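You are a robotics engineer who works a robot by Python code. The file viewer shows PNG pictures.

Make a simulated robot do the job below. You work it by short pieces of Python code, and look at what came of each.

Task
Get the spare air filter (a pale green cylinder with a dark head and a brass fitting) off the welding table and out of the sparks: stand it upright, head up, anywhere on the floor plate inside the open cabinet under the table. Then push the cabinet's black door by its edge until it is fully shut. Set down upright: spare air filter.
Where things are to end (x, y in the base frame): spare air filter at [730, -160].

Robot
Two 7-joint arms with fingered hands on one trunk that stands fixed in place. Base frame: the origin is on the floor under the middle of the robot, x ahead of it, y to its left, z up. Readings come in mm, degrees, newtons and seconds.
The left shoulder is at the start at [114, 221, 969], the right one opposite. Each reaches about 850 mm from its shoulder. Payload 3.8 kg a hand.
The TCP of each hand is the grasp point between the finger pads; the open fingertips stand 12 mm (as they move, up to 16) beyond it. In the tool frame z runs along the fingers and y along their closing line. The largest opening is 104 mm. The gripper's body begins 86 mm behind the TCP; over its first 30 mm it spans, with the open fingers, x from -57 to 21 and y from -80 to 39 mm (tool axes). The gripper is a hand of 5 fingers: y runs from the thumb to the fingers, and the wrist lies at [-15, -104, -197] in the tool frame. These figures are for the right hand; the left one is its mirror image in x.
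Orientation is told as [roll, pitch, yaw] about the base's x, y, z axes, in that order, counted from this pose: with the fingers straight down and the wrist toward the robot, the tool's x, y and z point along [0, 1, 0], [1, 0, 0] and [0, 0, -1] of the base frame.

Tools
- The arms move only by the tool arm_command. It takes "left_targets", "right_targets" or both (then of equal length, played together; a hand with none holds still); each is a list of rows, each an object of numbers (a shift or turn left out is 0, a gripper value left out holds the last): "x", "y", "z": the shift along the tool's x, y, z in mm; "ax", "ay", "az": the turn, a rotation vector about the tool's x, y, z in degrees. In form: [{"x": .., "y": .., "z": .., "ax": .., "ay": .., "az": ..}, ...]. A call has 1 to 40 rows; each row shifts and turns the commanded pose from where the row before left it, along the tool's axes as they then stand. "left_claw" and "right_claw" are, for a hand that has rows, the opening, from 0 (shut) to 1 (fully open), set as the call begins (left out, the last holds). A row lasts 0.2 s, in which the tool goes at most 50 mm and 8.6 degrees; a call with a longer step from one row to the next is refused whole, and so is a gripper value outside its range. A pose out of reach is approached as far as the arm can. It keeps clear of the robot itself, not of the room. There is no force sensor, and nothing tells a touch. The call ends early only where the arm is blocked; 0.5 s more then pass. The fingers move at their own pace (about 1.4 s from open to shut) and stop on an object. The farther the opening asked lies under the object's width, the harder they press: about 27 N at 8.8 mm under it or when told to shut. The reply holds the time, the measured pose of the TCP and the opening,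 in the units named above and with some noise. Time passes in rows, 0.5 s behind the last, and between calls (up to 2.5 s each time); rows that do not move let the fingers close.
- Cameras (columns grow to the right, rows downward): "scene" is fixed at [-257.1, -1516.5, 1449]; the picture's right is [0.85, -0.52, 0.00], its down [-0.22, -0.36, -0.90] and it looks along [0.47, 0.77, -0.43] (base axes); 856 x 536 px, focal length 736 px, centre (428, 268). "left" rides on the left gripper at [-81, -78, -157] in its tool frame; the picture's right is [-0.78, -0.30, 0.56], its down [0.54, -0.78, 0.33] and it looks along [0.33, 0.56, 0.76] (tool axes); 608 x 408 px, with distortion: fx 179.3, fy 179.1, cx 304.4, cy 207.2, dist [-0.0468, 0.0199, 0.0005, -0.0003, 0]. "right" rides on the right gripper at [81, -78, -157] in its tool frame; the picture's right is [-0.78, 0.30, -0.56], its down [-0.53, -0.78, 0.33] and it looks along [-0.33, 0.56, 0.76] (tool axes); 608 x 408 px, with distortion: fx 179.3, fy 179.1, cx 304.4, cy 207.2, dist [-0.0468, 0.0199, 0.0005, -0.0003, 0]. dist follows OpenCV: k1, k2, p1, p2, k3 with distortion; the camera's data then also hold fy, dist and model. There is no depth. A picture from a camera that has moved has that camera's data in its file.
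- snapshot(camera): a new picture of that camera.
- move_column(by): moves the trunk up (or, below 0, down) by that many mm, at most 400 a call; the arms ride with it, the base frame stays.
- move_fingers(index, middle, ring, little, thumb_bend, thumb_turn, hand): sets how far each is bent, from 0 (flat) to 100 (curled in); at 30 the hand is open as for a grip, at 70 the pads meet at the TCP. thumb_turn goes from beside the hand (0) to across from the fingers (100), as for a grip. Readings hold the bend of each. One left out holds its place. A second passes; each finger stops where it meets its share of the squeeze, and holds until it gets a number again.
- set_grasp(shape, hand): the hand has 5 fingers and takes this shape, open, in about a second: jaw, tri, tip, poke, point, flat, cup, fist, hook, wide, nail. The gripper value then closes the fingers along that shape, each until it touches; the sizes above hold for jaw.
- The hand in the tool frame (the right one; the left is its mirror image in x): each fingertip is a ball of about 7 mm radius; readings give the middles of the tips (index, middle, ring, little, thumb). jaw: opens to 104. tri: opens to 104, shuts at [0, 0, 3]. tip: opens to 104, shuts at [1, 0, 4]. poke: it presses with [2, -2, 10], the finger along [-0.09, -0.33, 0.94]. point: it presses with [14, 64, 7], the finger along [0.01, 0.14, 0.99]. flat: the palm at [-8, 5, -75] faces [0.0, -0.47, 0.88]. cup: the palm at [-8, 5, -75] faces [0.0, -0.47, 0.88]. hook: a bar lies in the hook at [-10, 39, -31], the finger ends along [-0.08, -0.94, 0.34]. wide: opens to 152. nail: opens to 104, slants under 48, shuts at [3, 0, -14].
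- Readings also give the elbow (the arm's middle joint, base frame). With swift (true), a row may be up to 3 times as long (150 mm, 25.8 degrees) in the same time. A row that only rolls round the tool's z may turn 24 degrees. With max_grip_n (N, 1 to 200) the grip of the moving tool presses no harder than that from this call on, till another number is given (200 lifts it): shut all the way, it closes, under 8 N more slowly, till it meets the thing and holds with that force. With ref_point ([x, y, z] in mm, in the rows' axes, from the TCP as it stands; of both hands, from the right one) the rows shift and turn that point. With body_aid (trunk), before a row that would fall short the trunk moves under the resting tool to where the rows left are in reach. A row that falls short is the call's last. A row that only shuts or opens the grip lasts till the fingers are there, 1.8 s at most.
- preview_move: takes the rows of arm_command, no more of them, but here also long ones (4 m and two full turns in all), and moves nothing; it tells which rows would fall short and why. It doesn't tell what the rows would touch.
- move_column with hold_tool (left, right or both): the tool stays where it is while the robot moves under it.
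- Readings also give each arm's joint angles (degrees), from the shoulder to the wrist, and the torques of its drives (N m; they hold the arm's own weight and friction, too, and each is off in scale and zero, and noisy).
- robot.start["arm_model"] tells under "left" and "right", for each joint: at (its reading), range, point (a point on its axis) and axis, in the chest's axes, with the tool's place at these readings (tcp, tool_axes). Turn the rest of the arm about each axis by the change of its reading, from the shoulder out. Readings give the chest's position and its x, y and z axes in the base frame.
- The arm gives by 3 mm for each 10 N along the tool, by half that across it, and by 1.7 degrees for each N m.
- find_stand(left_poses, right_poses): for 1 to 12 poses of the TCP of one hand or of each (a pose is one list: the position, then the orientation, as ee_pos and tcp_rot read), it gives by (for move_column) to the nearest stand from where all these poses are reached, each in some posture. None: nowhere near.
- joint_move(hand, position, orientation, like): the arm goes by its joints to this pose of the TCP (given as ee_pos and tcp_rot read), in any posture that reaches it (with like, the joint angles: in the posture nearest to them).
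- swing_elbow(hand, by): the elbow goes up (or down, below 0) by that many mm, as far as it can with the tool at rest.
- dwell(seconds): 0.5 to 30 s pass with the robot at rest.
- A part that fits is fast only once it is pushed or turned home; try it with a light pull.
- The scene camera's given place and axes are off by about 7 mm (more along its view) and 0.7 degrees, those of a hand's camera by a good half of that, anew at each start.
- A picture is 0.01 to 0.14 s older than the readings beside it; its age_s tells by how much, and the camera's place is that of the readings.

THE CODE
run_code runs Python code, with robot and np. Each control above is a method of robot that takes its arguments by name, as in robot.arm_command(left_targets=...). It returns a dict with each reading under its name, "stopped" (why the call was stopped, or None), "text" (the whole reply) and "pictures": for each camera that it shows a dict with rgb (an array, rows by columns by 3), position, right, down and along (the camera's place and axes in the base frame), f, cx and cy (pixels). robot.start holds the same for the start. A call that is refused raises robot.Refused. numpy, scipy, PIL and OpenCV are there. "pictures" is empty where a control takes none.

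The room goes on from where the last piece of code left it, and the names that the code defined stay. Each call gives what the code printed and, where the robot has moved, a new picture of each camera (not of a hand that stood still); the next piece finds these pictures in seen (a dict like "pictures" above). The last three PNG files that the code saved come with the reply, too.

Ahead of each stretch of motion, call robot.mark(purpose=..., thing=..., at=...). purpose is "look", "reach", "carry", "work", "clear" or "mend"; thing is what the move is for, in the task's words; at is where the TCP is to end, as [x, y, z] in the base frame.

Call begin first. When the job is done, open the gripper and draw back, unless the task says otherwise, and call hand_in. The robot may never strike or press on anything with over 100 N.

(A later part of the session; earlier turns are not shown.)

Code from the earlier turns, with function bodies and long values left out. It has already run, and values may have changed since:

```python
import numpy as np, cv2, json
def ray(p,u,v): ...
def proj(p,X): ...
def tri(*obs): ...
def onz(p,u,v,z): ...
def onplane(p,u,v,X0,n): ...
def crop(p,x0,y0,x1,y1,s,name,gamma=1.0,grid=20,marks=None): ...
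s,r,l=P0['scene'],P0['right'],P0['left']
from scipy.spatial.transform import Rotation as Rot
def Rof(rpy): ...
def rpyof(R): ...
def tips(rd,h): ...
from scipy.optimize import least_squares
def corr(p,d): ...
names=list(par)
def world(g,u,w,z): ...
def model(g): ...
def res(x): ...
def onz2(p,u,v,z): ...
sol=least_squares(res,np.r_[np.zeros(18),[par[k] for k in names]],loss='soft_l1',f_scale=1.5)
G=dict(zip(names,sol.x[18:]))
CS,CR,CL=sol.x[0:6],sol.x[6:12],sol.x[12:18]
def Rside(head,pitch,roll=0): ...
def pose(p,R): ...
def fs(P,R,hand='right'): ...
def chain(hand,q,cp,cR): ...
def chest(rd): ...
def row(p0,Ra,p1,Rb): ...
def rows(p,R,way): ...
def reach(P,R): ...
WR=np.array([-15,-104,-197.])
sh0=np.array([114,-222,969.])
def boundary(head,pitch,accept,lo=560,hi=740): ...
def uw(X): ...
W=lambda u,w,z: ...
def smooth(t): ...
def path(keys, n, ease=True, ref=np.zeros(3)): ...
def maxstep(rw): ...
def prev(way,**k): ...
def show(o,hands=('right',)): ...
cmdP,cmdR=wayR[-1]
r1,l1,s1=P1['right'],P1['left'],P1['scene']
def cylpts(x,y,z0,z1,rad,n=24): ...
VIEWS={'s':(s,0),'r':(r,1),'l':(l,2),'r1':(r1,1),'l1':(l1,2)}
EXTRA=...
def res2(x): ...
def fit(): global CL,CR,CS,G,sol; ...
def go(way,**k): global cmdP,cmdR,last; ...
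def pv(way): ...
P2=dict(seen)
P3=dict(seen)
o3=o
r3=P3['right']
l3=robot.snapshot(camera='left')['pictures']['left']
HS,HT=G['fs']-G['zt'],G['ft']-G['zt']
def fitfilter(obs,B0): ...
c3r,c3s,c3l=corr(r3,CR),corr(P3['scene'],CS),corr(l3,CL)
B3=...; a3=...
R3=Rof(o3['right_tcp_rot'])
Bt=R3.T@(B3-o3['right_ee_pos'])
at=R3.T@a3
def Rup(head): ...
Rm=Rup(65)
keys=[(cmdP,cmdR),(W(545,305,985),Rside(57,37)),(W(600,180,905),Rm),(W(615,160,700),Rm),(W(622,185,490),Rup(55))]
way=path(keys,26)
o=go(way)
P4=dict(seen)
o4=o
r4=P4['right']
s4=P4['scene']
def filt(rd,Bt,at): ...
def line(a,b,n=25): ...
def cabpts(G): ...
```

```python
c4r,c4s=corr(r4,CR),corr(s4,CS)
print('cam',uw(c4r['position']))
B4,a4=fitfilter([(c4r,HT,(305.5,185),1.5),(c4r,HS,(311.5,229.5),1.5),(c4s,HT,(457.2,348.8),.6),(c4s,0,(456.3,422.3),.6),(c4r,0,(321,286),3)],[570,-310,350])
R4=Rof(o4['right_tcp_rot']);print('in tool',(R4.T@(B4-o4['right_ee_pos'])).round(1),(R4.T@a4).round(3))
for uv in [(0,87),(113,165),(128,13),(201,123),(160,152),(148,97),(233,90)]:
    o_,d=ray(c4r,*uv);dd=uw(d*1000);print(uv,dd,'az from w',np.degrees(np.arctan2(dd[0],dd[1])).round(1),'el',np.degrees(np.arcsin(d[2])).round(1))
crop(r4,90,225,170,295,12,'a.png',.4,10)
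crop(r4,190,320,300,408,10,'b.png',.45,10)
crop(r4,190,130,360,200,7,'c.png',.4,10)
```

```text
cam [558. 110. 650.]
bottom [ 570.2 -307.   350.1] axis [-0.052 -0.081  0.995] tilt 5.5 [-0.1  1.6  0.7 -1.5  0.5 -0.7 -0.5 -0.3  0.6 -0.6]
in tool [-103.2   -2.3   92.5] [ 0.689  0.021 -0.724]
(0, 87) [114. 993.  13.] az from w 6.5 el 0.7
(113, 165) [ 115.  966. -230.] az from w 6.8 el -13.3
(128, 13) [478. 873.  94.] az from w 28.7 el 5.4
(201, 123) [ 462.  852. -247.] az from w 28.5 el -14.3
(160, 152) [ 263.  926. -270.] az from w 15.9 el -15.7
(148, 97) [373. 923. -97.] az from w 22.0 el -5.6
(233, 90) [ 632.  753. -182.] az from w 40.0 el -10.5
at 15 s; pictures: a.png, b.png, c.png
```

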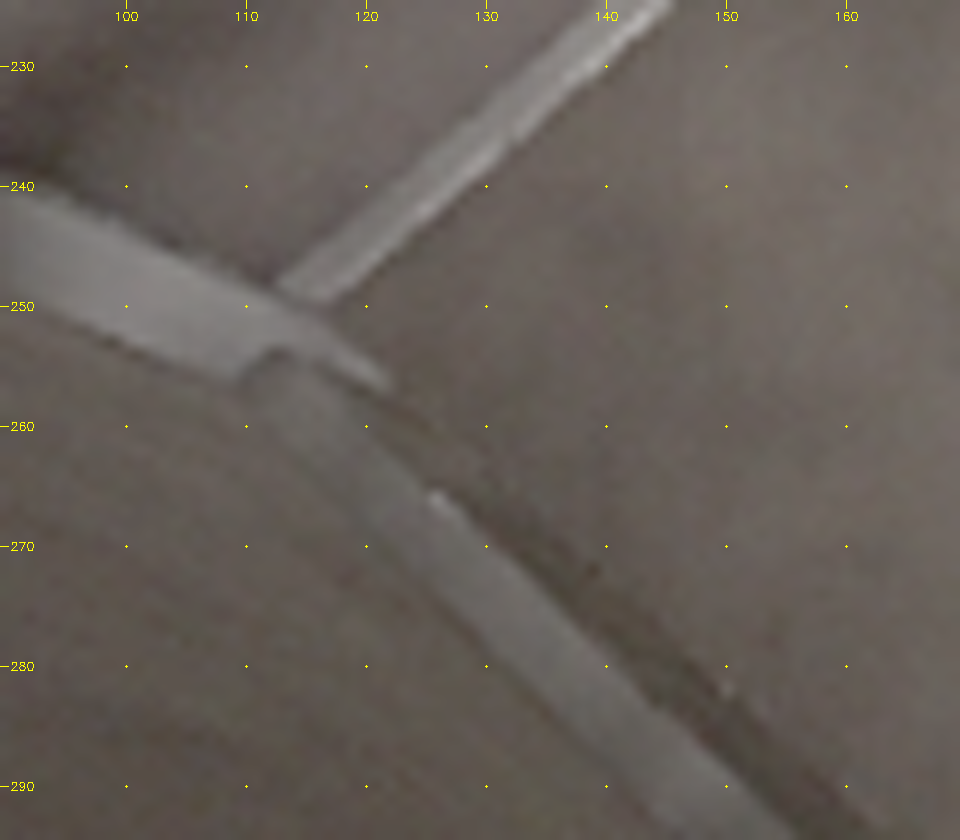

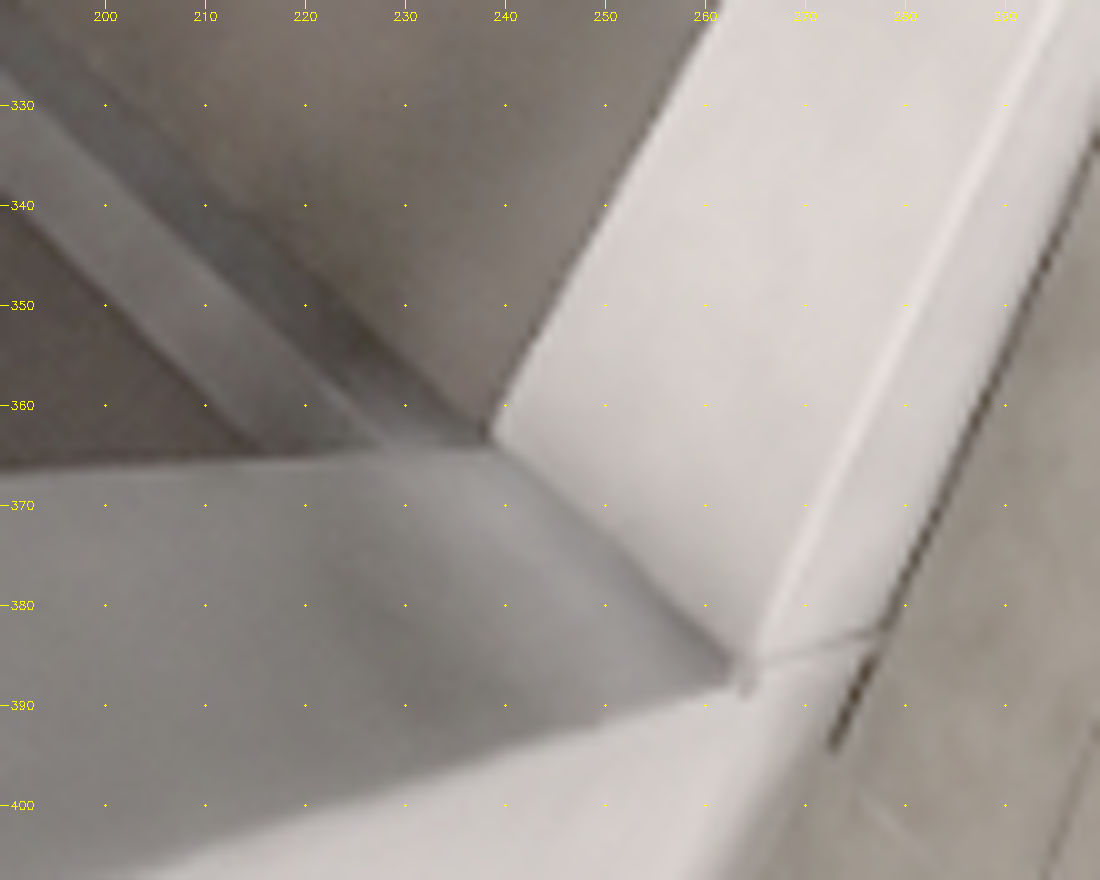

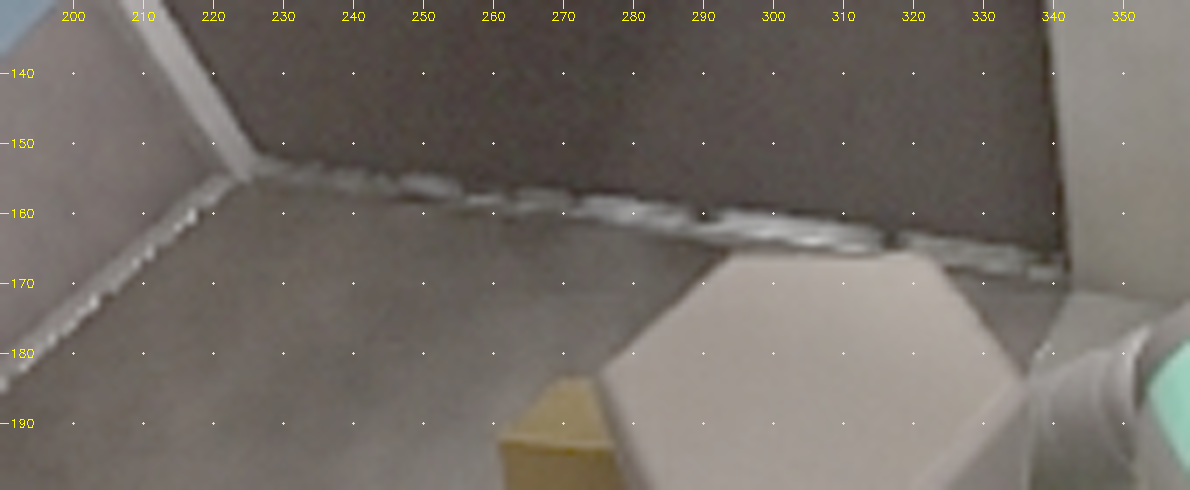

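```python
def enh(p,x0,y0,x1,y1,sc_,name,lo,hi,grid=10,marks=None):
    q=dict(p);q['rgb']=np.clip((p['rgb'].astype(float)-lo)/(hi-lo)*255,0,255).astype(np.uint8)
    crop(q,x0,y0,x1,y1,sc_,name,.8,grid,marks)
sav=dict(s);sav['rgb']=np.mean([p['rgb'].astype(float) for p in (s,s1,P2['scene'],P3['scene'])],0)
enh(sav,390,290,490,440,8,'a.png',10,70)
enh(r4,90,225,250,380,7,'b.png',10,80)
enh(sav,580,300,660,370,10,'c.png',10,70)
```

```text
at 15 s; pictures: a.png, b.png, c.png
```

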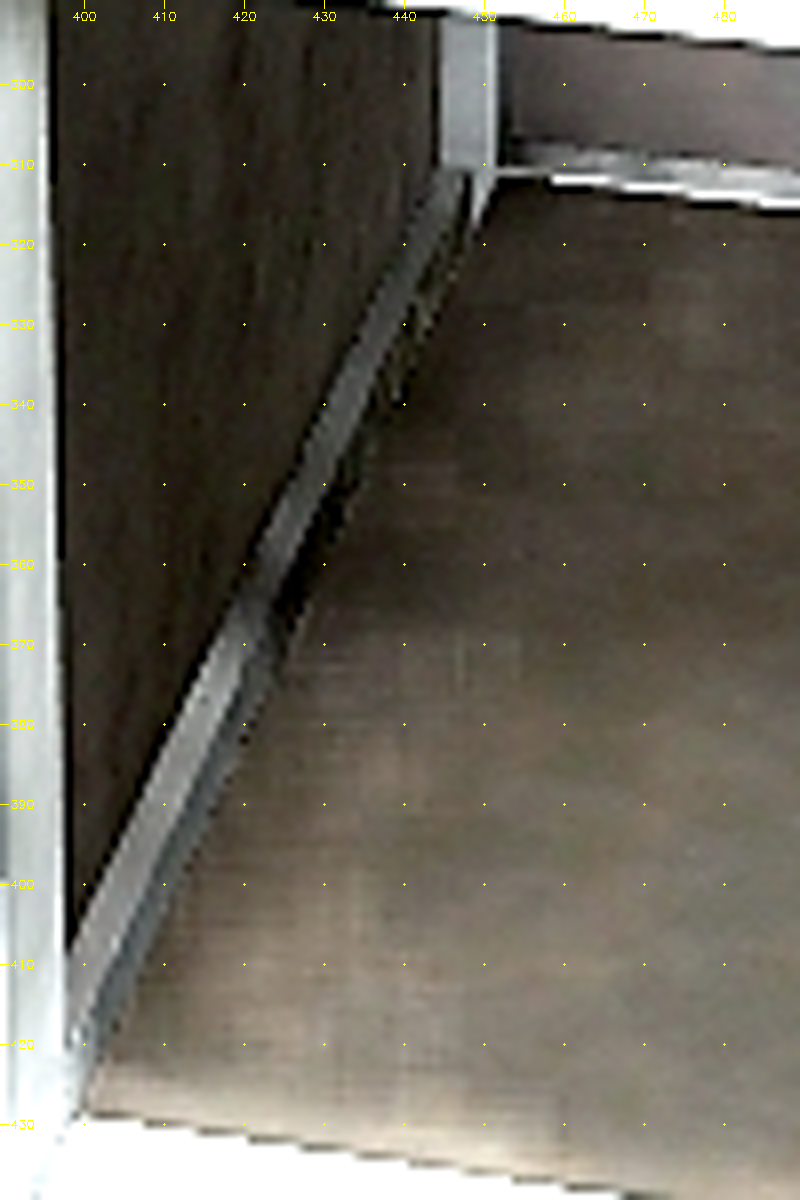

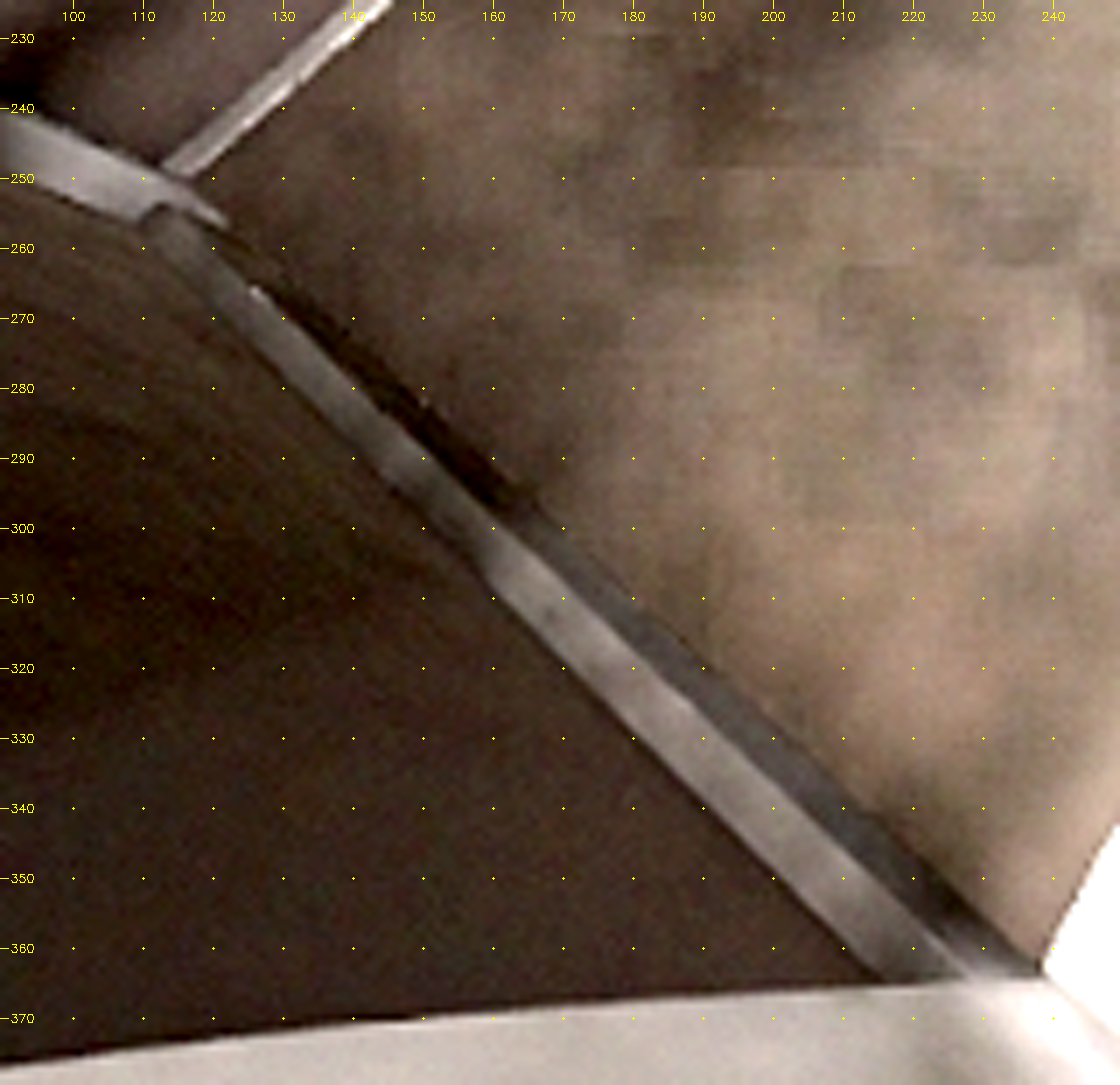

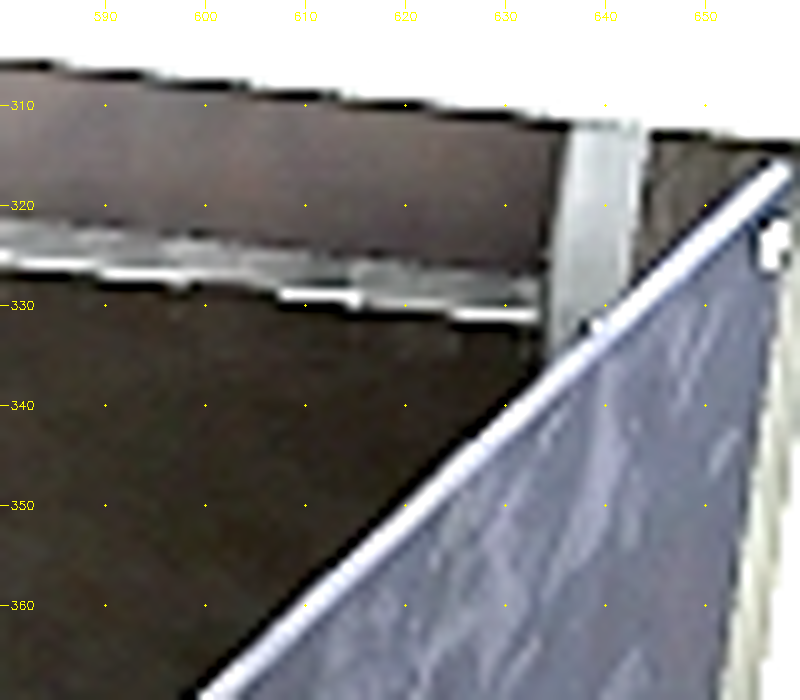

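```python
VIEWS['r4']=(r4,1)
for k,v in dict(zF=190,wP=950,uP=434,wK=1020,zK=190,uK=434).items():
    names.append(k);sol.x=np.r_[sol.x,v]
EXTRA+=[(lambda g:world(g,g['uL'],g['wF']+g['t'],g['zS']),dict(r4=(238.7,363.3))),
 (lambda g:world(g,g['uL'],g['wF'],g['zS']),dict(r4=(264,386))),
 (lambda g:world(g,g['uL'],g['wF'],g['zB']),dict(r4=(278,382.5))),
 (lambda g:world(g,g['uR'],g['wF']+g['t'],g['zS']),dict(r4=(342.5,171))),
 (lambda g:world(g,g['uP'],g['wP'],g['zF']),dict(r4=(122.5,257.2),s=(448.6,317.8))),
 (lambda g:world(g,g['uK'],g['wK'],g['zK']),dict(r4=(116.3,250.2),s=(451.5,311.7))),
 (lambda g:world(g,g['uA'],g['wA'],g['zT']),dict(l1=(534.5,182))),
 (lambda g:world(g,g['uD'],g['wF'],g['zB']),dict(l1=(476.5,237))),
 ]
fit()
c4r,c4s=corr(r4,CR),corr(s4,CS)
for z in (170,180,190,200):
    print(z,[uw(onz(c4r,u,v,z))[0] for u,v in[(238,362),(210,338),(170,301),(123,257)]],[uw(onz(c4s,u,v,z))[0] for u,v in[(400,428),(416,391),(430,361),(448.6,318)]])
```

```text
[[ 1.003e+01  9.200e-01  7.910e+00  1.500e-01 -3.000e-02  9.000e-02]
 [-1.200e-01 -1.560e+00  8.020e+00 -1.000e-02 -3.400e-01  2.000e-01]
 [-3.090e+00 -1.980e+00 -2.770e+00 -9.000e-02  6.000e-02 -2.700e-01]]
{'yaw': (-44.8, 0.2), 'uA': (357.7, 1.9), 'uA2': (1143.7, 3.3), 'wA': (249.8, 2.7), 'zT': (734.7, 1.7), 'uL': (433.5, 2.1), 'uR': (1065.4, 3.2), 'wF': (250.2, 3.2), 'zO': (670.6, 2.2), 'zS': (195.9, 3.3), 't': (72.7, 1.8), 'zB': (124.6, 3.7), 'uD': (360.4, 2.8), 'uD2': (1138.9, 4.0), 'fx': (648.9, 1.7), 'fy': (-17.3, 1.6), 'ft': (1021.4, 1.3), 'fs': (973.1, 1.4), 'zt': (799.7, 1.7), 'wT': (350.2, 3.4), 'hu': (1054.1, 3.4), 'hw': (243.0, 6.2), 'ang': (64.7, 0.3), 'L': (618.7, 4.8), 'zD': (668.7, 2.8), 'zD0': (200.3, 5.3), 'gu': (732.8, 1.8), 'gw': (-5.8, 3.8), 'gz': (801.0, 2.2), 'eu': (302.4, 2.6), 'ew':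 (142.2, 3.8), 'ez': (129.3, 4.7), 'ju': (533.8, 2.5), 'jw': (524.8, 3.7), 'jz': (810.1, 2.2), 'wB': (900.0, 1.0), 'zF': (126.8, 42.7), 'wP': (1086.7, 76.6), 'uP': (412.8, 14.0), 'wK': (994.4, 54.4), 'zK': (209.2, 28.8), 'uK': (440.2, 9.6)}
[ 0.6  1.1 -0.1 -0.4 -0.3 -1.3 -0.3 -0.  -0.1  0.3  0.6 -0.  -0.2 -0.8
  0.8  0.3 -1.3 -0.5  0.7  0.2 -0.7 -0.3  0.3  0.8  0.7  0.1 -0.5 -0.9
 -0.1 -0.7 -0.   0.8]
170 [np.float64(427.0), np.float64(425.0), np.float64(425.0), np.float64(427.0)] [np.float64(427.0), np.float64(426.0), np.float64(429.0), np.float64(427.0)]
180 [np.float64(429.0), np.float64(428.0), np.float64(428.0), np.float64(430.0)] [np.float64(431.0), np.float64(430.0), np.float64(432.0), np.float64(431.0)]
190 [np.float64(432.0), np.float64(430.0), np.float64(431.0), np.float64(432.0)] [np.float64(435.0), np.float64(434.0), np.float64(436.0), np.float64(435.0)]
200 [np.float64(435.0), np.float64(433.0), np.float64(434.0), np.float64(435.0)] [np.float64(438.0), np.float64(437.0), np.float64(440.0), np.float64(438.0)]
at 15 s; pictures: none, as the robot has not moved
```

```python
o=robot.move_column(by=-75);show(o,('right','left'));print(o['text'][:300]);o5=o
```

```text
stopped None t 16.6
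  right ee_pos [568.0, -310.8, 418.4]
  right tcp_rot [49.1, -0.7, -34.9]
  right grip_width 37.6
  right bend [57.0, 53.0, 55.0, 58.0, 55.0, 100.0]
  right joint angles [6.2, 41.8, -3.3, 100.7, 37.0, -12.7, 62.8]
  right joint torques [7.2, 6.4, 5.56, 6.35, 0.02, 2.05, 0.18]
  right elbow [89.7, -415.9, 658.8]
  left ee_pos [426.1, 290.9, 1006.2]
  left tcp_rot [-0.2, 4.1, 0.1]
  left grip_width 103.6
  left bend [30.0, 30.0, 30.0, 30.0, 30.0, 97.0]
  left joint angles [168.5, 72.3, -74.5, 112.1, 106.7, -115.3, 44.5]
  left joint torques [5.39, -5.74, 4.32, -3.52, -0.55, 0.68, 0.1]
  left elbow [223.5, 492.4, 961.0]
  chest [117.2, 0.1, 890.2] [[0.8599, 0.0003, -0.5105], [-0.0001, 1.0, 0.0003], [0.5105, -0.0002, 0.8599]] [0.0, 456.0]
time_s: 16.6
left_ee_pos: [426.1, 290.9, 1006.2]
left_tcp_rot: [-0.2, 4.1, 0.1]
left_grip_width: 103.6
left_shape: jaw
left_bend: [30.0, 30.0, 30.0, 30.0, 30.0, 97.0]
left_fingertips: [[-6.0, 57.6, 3.5], [10.9, 58.8, 4.0], [28.4, 60.9, 0.2], [43.4, 56.7, -17.6], [0.1, -59.2, 1.7]]
left_joint angles:
at 17 s; pictures: scene, right, left
```

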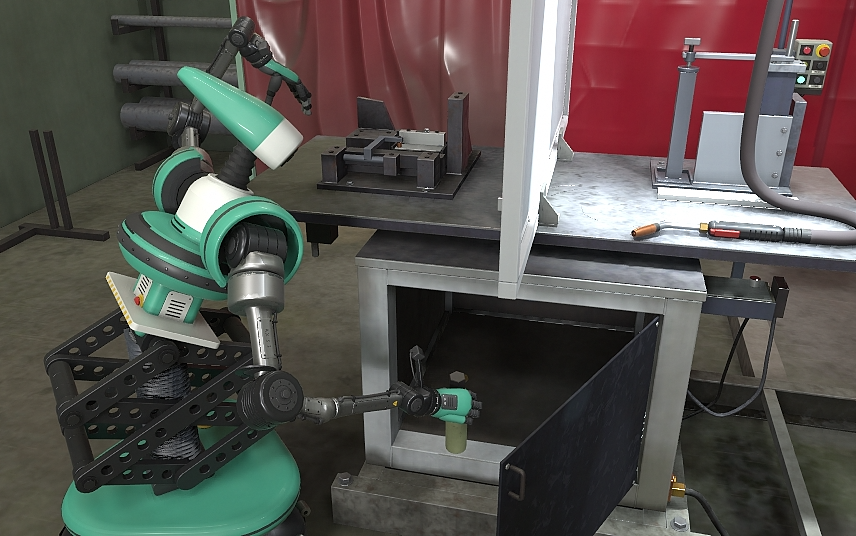

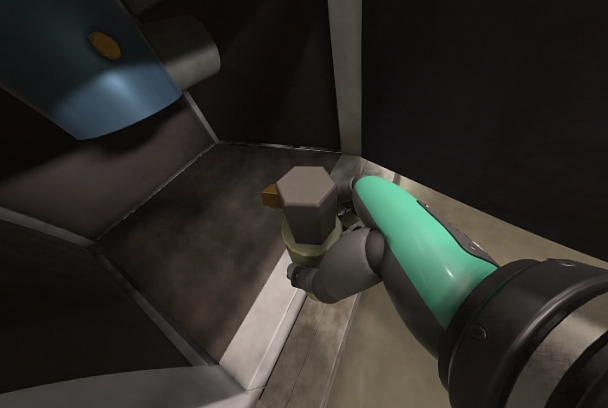

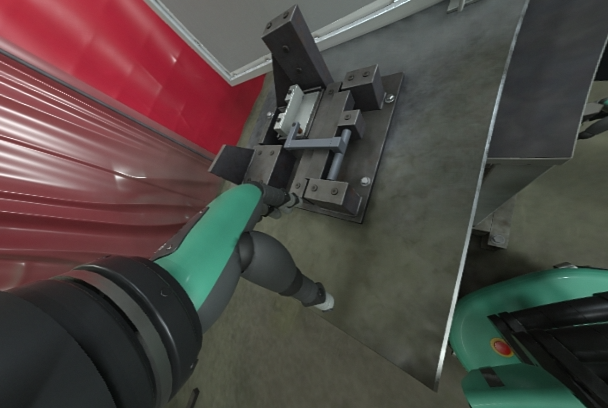

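```python
P5=dict(seen);r5,s5=P5['right'],P5['scene']
c5r,c5s=corr(r5,CR),corr(s5,CS)
B4,a4=fitfilter([(c4r,HT,(305.5,185),1.5),(c4r,HS,(311.5,229.5),1.5),(c4s,HT,(457.2,348.8),.6),(c4s,0,(456.3,422.3),.6),(c4r,0,(321,286),3)],[570,-310,350])
Bt=R4.T@(B4-o4['right_ee_pos']);at=R4.T@a4;print(Bt,at)
crop(r5,240,150,380,310,7,'b.png',.5,10,proj(c5r,filt(o5,Bt,at)))
crop(s5,400,345,510,475,8,'c.png',.6,10,proj(c5s,filt(o5,Bt,at)))
cmdP=np.array(o5['right_ee_pos'])+[1,0,1];print(rpyof(cmdR))
Rh=cmdR;a=Rh@at;print('axis',a)
v=np.cross(a,[0,0,1]);ang=np.arccos(a[2]);v/=np.linalg.norm(v)
Rf=Rot.from_rotvec(v*ang).as_matrix()@Rh
zF=195;Bf=np.array([730,-160,zF]);Pf=Bf-Rf@Bt
lean=np.r_[a[:2]/np.linalg.norm(a[:2]),0];edge=Bf+26*lean
Pc=edge+Rot.from_rotvec(-v*ang).as_matrix()@(Pf-edge)
print('final',Pf,'contact',Pc)
Ph=Pc+[0,0,16]
way=path([(cmdP,cmdR),(W(626,300,392),Rh),(Ph,Rh)],10);pv(way+[(Pc,Rh),(Pf,Rf),(Pf-[0,0,20],Rf)])
for p,R in way: print(uw(p),'bottom',uw(p+R@Bt),'wrist',uw(p+R@WR),round(np.linalg.norm(p+R@WR-[151,-221,870])))
```

```text
bottom [ 570.5 -305.5  351.6] axis [-0.058 -0.086  0.995] tilt 6.0 [-0.2  1.1  0.5 -1.3  0.1 -0.2 -0.5 -0.2  0.4 -0.4]
[-101.13635553   -2.91466318   92.65611603] [ 0.68370755  0.01862034 -0.72951851]
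[ 49.16647021  -0.92429315 -34.95290516]
axis [-0.05799069 -0.08746508  0.99447822]
final [ 736.26305602 -151.64799477  331.79631445] contact [ 728.21901019 -163.78051459  334.8631851 ]
13 (np.float64(28.8), np.float64(6.0)) every row is in reach
[623. 194. 417.] bottom [622. 198. 280.] wrist [546.  20. 533.] 446
[623. 214. 413.] bottom [622. 218. 276.] wrist [546.  39. 529.] 452
[624. 238. 408.] bottom [623. 242. 271.] wrist [547.  63. 524.] 462
[625. 264. 402.] bottom [623. 268. 265.] wrist [548.  90. 518.] 474
[626. 292. 395.] bottom [624. 296. 257.] wrist [549. 117. 510.] 489
[627. 319. 385.] bottom [626. 323. 248.] wrist [550. 145. 501.] 507
[628. 345. 375.] bottom [627. 348. 238.] wrist [551. 170. 491.] 525
[630. 367. 365.] bottom [628. 371. 228.] wrist [553. 192. 481.] 542
[631. 385. 357.] bottom [630. 389. 220.] wrist [554. 210. 473.] 557
[632. 397. 351.] bottom [631. 401. 214.] wrist [555. 223. 467.] 568
at 17 s; pictures: scene, b.png, c.png
```

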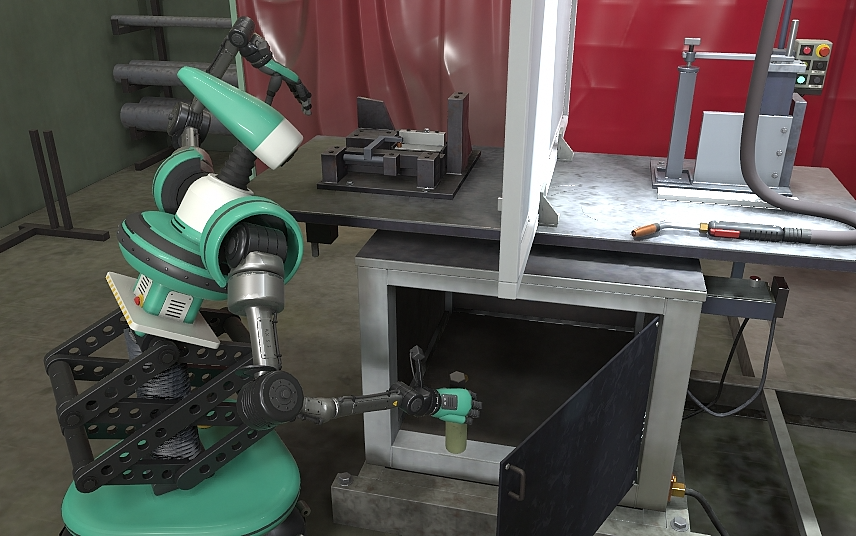

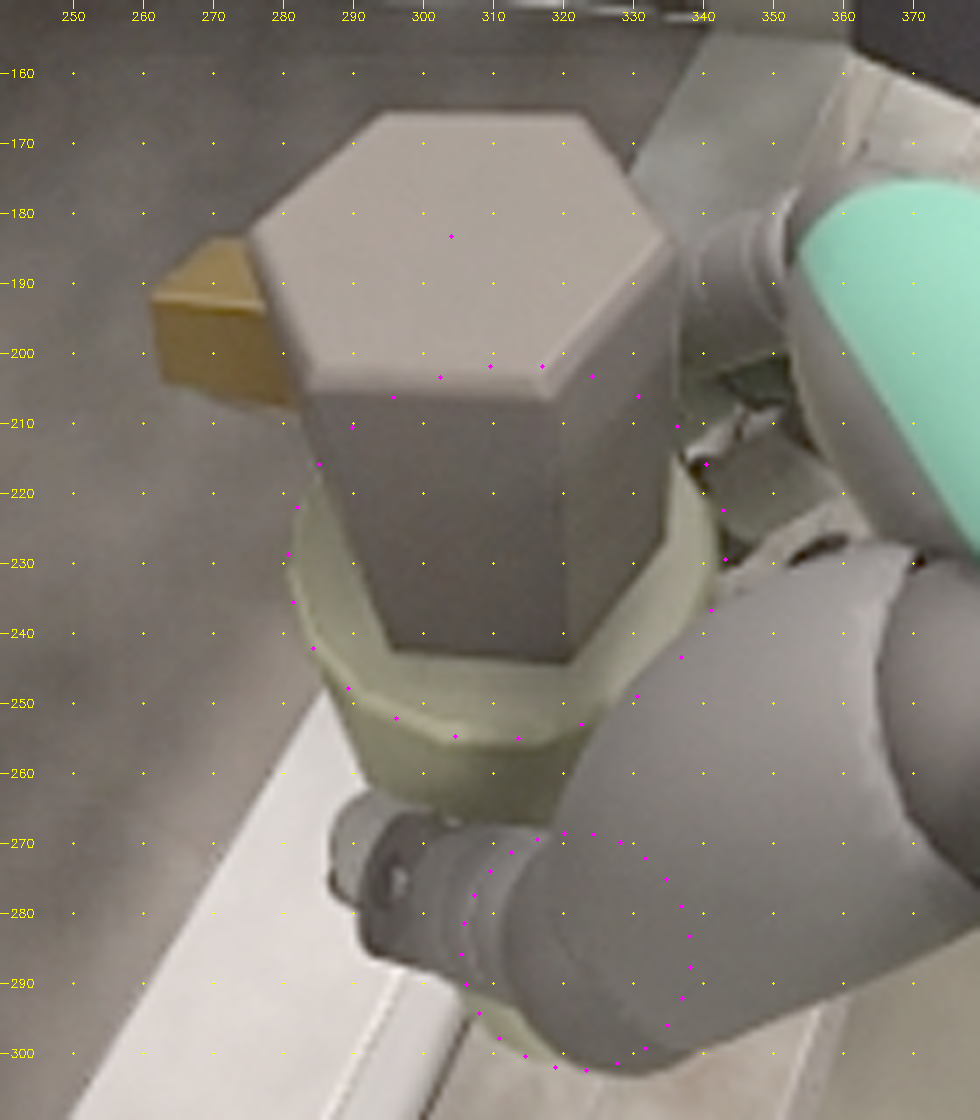

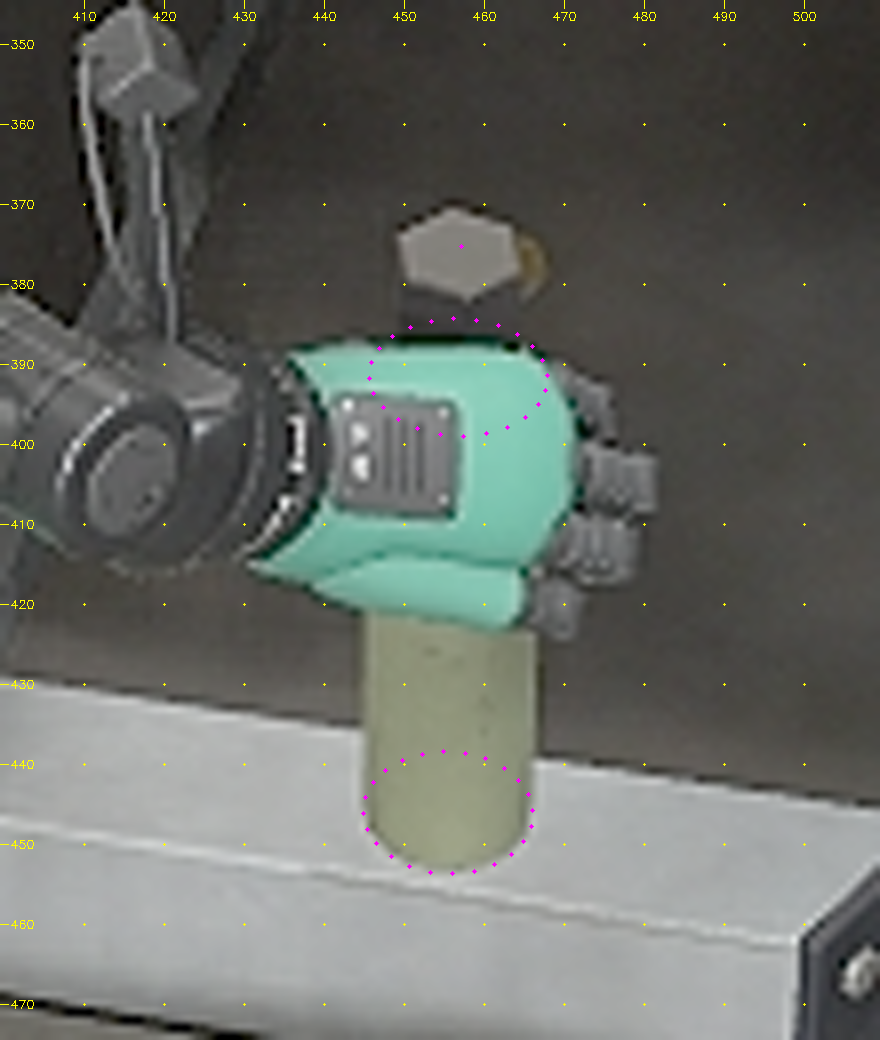

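```python
robot.mark(purpose='carry',thing='spare air filter',at=[float(v) for v in Pf.round()])
o=go(way);o6=o
```

```text
stopped None t 19.1
  right ee_pos [728.3, -162.7, 345.6]
  right tcp_rot [49.1, -0.7, -34.9]
  right grip_width 36.7
  right bend [57.0, 53.0, 55.0, 58.0, 55.0, 100.0]
  right joint angles [45.0, 11.1, -16.3, 59.3, 21.1, -11.8, 55.4]
  right joint torques [14.6, 0.65, 1.62, 8.27, 0.08, 1.89, 0.21]
  right elbow [251.1, -269.2, 598.9]
  chest [120.0, -0.9, 890.3] [[0.8586, 0.0, -0.5126], [0.0, 1.0, 0.0], [0.5126, 0.0, 0.8586]] [0.0, 456.0]
  err [ 0.1  1.1 -5.3] [0.1 0.2 0.1]
at 19 s; pictures: scene, right
```

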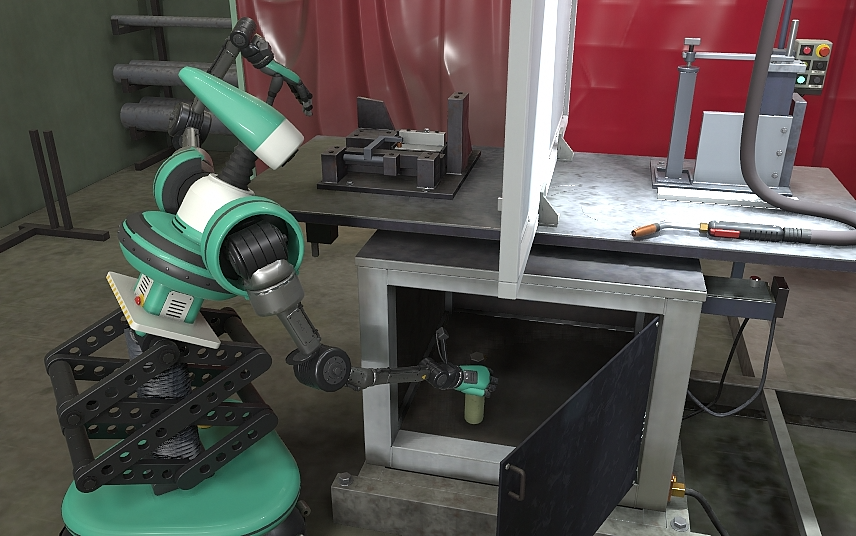

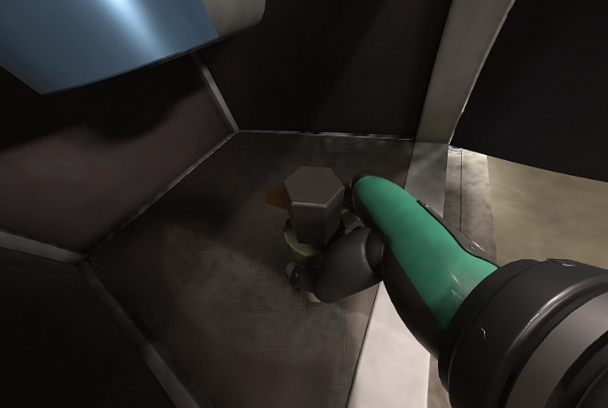

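```python
P6=dict(seen);r6,s6=P6['right'],P6['scene'];c6r,c6s=corr(r6,CR),corr(s6,CS)
enh(r6,240,150,380,320,6,'a.png',5,90,10,proj(c6r,filt(o6,Bt,at)))
enh(s6,430,335,520,445,9,'b.png',5,120,10,proj(c6s,filt(o6,Bt,at)))
enh(r6,40,100,480,408,3,'c.png',5,90,20,proj(c6r,cabpts(G)))
from scipy.ndimage import map_coordinates,gaussian_filter
def ortho(c,z,us,ws):
    U,Wd=np.meshgrid(us,ws);a=np.radians(G['yaw'])
    X=np.c_[(U*np.cos(a)-Wd*np.sin(a)).ravel(),(U*np.sin(a)+Wd*np.cos(a)).ravel(),np.full(U.size,z)]
    uv=proj(c,X);im=np.log(c['rgb'].astype(float).mean(2)+5)
    I=map_coordinates(im,[uv[:,1],uv[:,0]],order=1).reshape(U.shape)
    return gaussian_filter(I,1.2)-gaussian_filter(I,8)
for nm,us,ws in [('near',np.arange(455,570,3.),np.arange(440,640,3.)),('mid',np.arange(480,760,3.),np.arange(580,800,3.))]:
  for ca,cb,n in[(c4r,c6r,'46'),(c5r,c6r,'56'),(c4r,c5r,'45')]:
    zs=np.arange(150,240,3);cc=[np.corrcoef(ortho(ca,z,us,ws).ravel(),ortho(cb,z,us,ws).ravel())[0,1] for z in zs]
    print(nm,n,zs[np.argmax(cc)],round(max(cc),2))
```

```text
Traceback (most recent call last):
  File "code32", line 5, in <module>
    enh(r6,40,100,480,408,3,'c.png',5,90,20,proj(c6r,cabpts(G)))
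    ~~~^^^^^^^^^^^^^^^^^^^^^^^^^^^^^^^^^^^^^^^^^^^^^^^^^^^^^^^^^
  File "code27", line 4, in enh
    crop(q,x0,y0,x1,y1,sc_,name,.8,grid,marks)
    ~~~~^^^^^^^^^^^^^^^^^^^^^^^^^^^^^^^^^^^^^^
  File "code2", line 44, in crop
    cv2.circle(im,(int((u-x0+.5)*s),int((v-y0+.5)*s)),2,(255,0,255),-1)
    ~~~~~~~~~~^^^^^^^^^^^^^^^^^^^^^^^^^^^^^^^^^^^^^^^^^^^^^^^^^^^^^^^^^
cv2.error: OpenCV(4.12.0) :-1: error: (-5:Bad argument) in function 'circle'
> Overload resolution failed:
>  - Can't parse 'center'. Sequence item with index 0 has a wrong type
>  - Can't parse 'center'. Sequence item with index 0 has a wrong type
at 19 s; pictures: a.png, b.png
```

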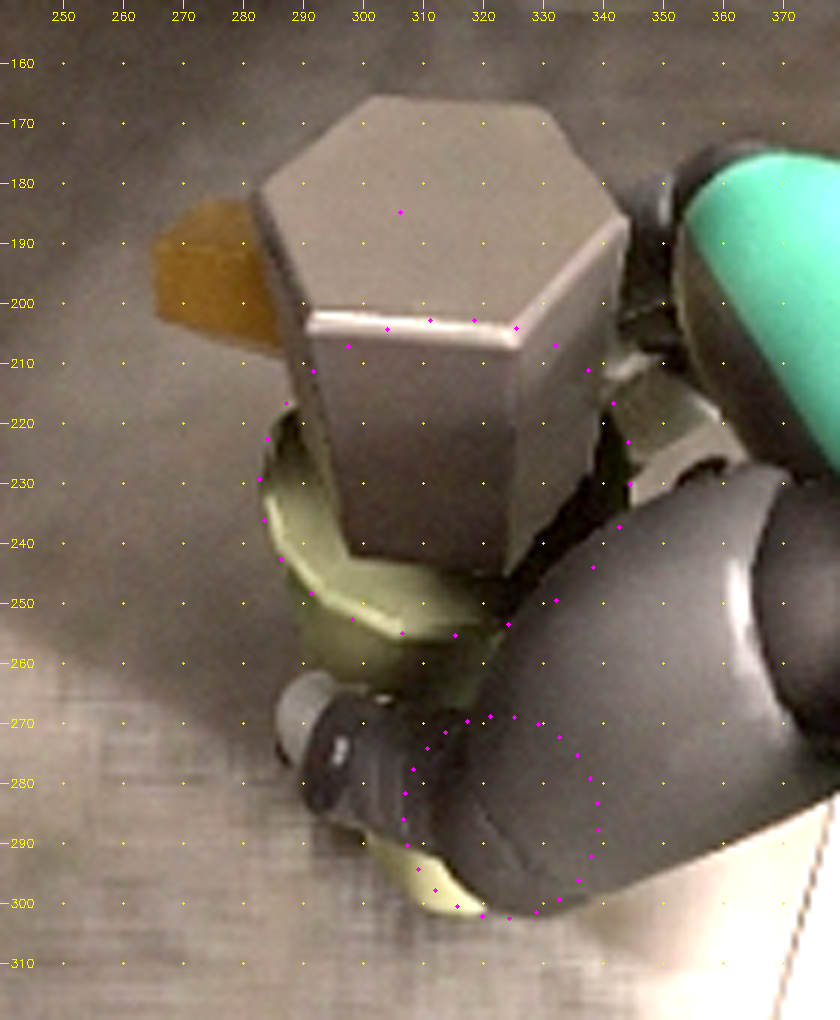

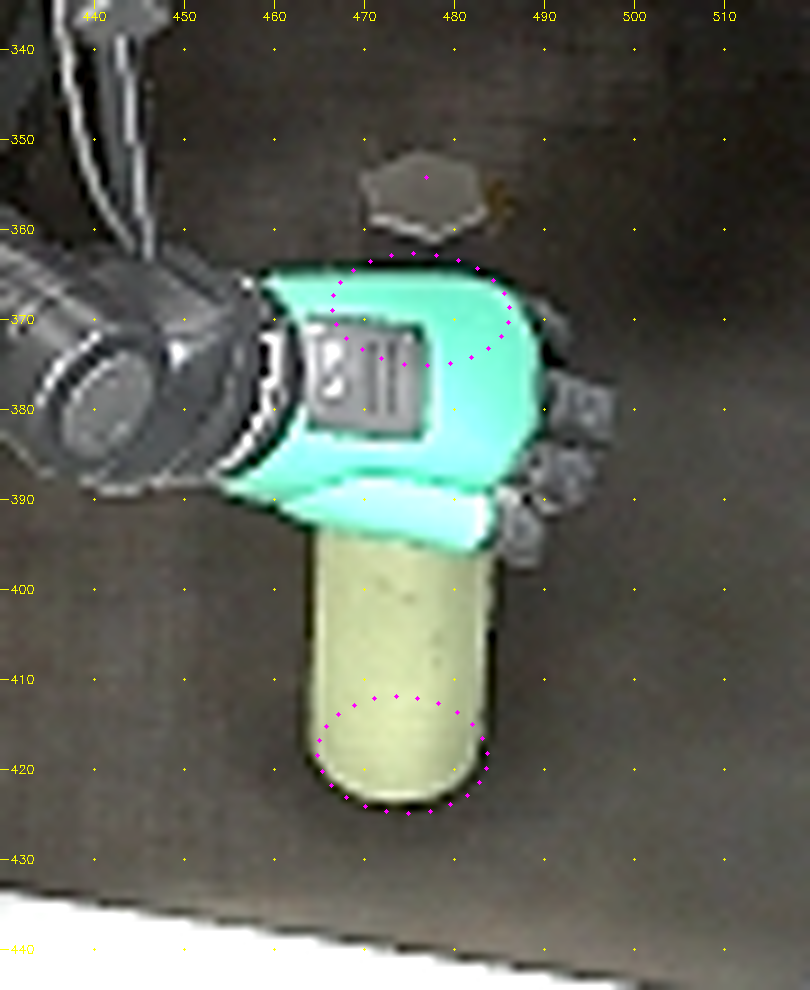

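```python
B6,a6=fitfilter([(c6r,HT,(312.8,184.8),1.5),(c6r,HS,(314,229),1.5),(c6s,HT,(476.7,356),.6),(c6s,0,(473.5,417.3),.6),(c6r,0,(317.5,285.5),2)],[730,-160,210])
R6=Rof(o6['right_tcp_rot']);Bt=R6.T@(B6-o6['right_ee_pos']);at=R6.T@a6;print(Bt.round(1),at.round(3))
m=proj(c6r,cabpts(G));m=m[(np.abs(m)<900).all(1)]
enh(r6,40,100,480,408,3,'c.png',5,120,20,m)
from scipy.ndimage import map_coordinates,gaussian_filter
def ortho(c,z,us,ws):
    U,Wd=np.meshgrid(us,ws);a=np.radians(G['yaw'])
    X=np.c_[(U*np.cos(a)-Wd*np.sin(a)).ravel(),(U*np.sin(a)+Wd*np.cos(a)).ravel(),np.full(U.size,z)]
    uv=proj(c,X);im=np.log(c['rgb'].astype(float).mean(2)+5)
    I=map_coordinates(im,[uv[:,1],uv[:,0]],order=1).reshape(U.shape)
    return gaussian_filter(I,1.2)-gaussian_filter(I,8)
for nm,us,ws in [('near',np.arange(455,570,3.),np.arange(440,640,3.)),('mid',np.arange(480,760,3.),np.arange(580,800,3.))]:
  for ca,cb,n in[(c4r,c6r,'46'),(c5r,c6r,'56'),(c4r,c5r,'45')]:
    zs=np.arange(150,240,3);cc=[np.corrcoef(ortho(ca,z,us,ws).ravel(),ortho(cb,z,us,ws).ravel())[0,1] for z in zs]
    print(nm,n,zs[np.argmax(cc)],round(max(cc),2))
enh(r6,50,235,130,305,12,'a.png',5,70)
enh(r5,60,210,140,280,12,'b.png',5,70)
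```

```text
bottom [ 731.3 -151.9  207.8] axis [-0.069 -0.135  0.988] tilt 8.7 [-0.2  1.3  0.7 -0.9  0.7 -0.7 -0.3 -0.5  0.5 -0. ]
[-97.2  -5.4  98.2] [ 0.648  0.033 -0.761]
near 46 216 0.75
near 56 195 0.79
near 45 204 0.89
mid 46 237 0.4
mid 56 186 0.5
mid 45 192 0.69
at 19 s; pictures: c.png, a.png, b.png
```

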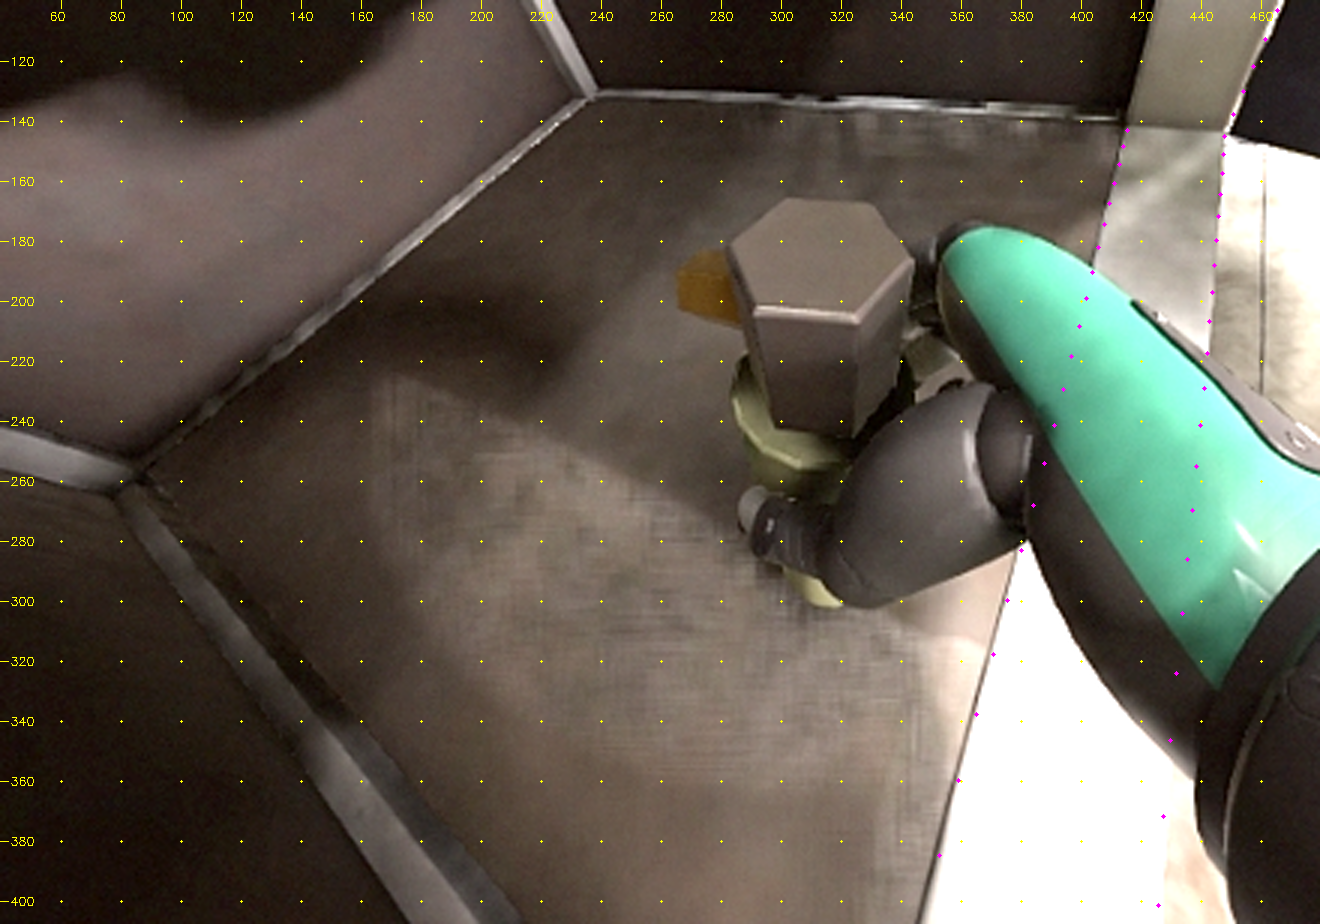

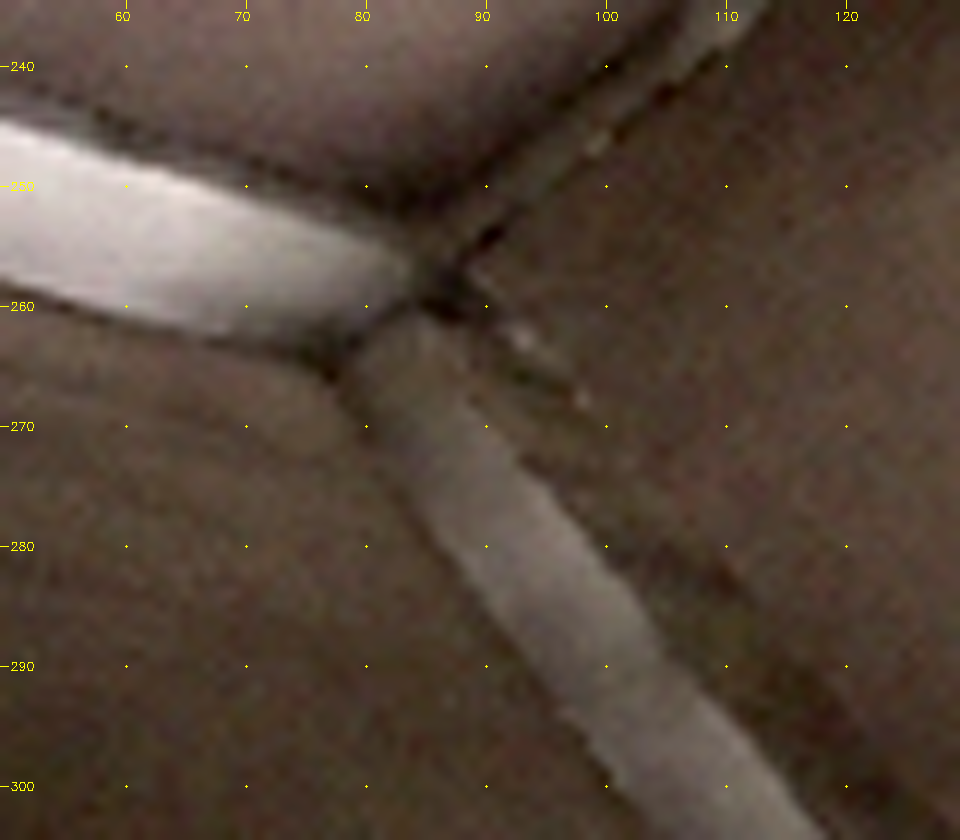

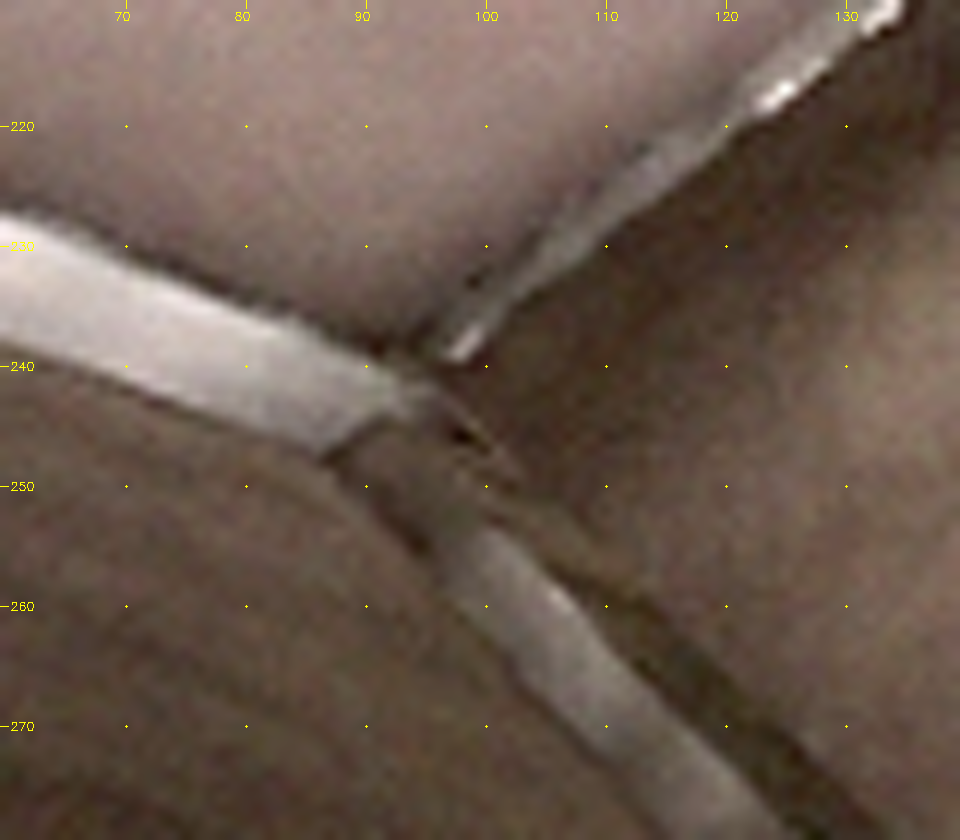

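```python
cmdP=np.array(o6['right_ee_pos'])
a=cmdR@at;v=np.cross(a,[0,0,1]);ang=np.arccos(a[2]);v/=np.linalg.norm(v)
B0=cmdP+cmdR@Bt;Bf=np.array([730,-159,194.])
way=[]
for f,fz in [(.15,.08),(.4,.25),(.65,.48),(.85,.7),(.97,.88),(1,1)]:
    R=Rot.from_rotvec(v*ang*f).as_matrix()@cmdR
    B=B0+(Bf-B0)*[f,f,fz];way.append((B-R@Bt,R));print(B.round(1),round(B[2]-26*np.sin(ang*(1-f)),1),(B-R@Bt).round(1))
pv(way)
o=go(way);o7=o;print(o['right_fingertips'])
```

```text
[ 731.6 -153.1  206.7] 203.3 [ 729.5 -161.   344.7]
[ 731.1 -154.8  204.4] 202.0 [ 731.6 -158.1  342.6]
[ 730.6 -156.6  201.2] 199.8 [ 733.6 -155.2  339.4]
[ 730.3 -158.   198.1] 197.5 [ 735.3 -152.8  336.2]
[ 730.1 -158.8  195.7] 195.5 [ 736.3 -151.4  333.6]
[ 730. -159.  194.] 194.0 [ 736.5 -151.1  331.9]
6 (np.float64(4.8), np.float64(2.2)) every row is in reach
stopped None t 20.7
  right ee_pos [737.6, -149.1, 336.1]
  right tcp_rot [40.6, -2.0, -34.5]
  right grip_width 36.7
  right bend [57.0, 53.0, 55.0, 58.0, 55.0, 100.0]
  right joint angles [47.7, 2.9, -8.5, 55.9, 4.6, -18.2, 54.5]
  right joint torques [10.05, 0.81, 0.02, 4.44, -0.27, 0.26, 0.04]
  right elbow [264.8, -232.1, 599.3]
  chest [118.8, 0.1, 890.4] [[0.8594, 0.0, -0.5113], [-0.0001, 1.0, -0.0002], [0.5113, 0.0003, 0.8594]] [0.0, 456.0]
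  err [1.1 2.  4.2] [ 0.1 -0.2  0.2]
[[6.6, 24.9, 3.9], [-10.8, 28.4, 4.0], [-26.9, 27.0, 0.6], [-42.8, 25.6, -12.4], [1.6, -26.7, 3.2]]
at 21 s; pictures: scene, right
```

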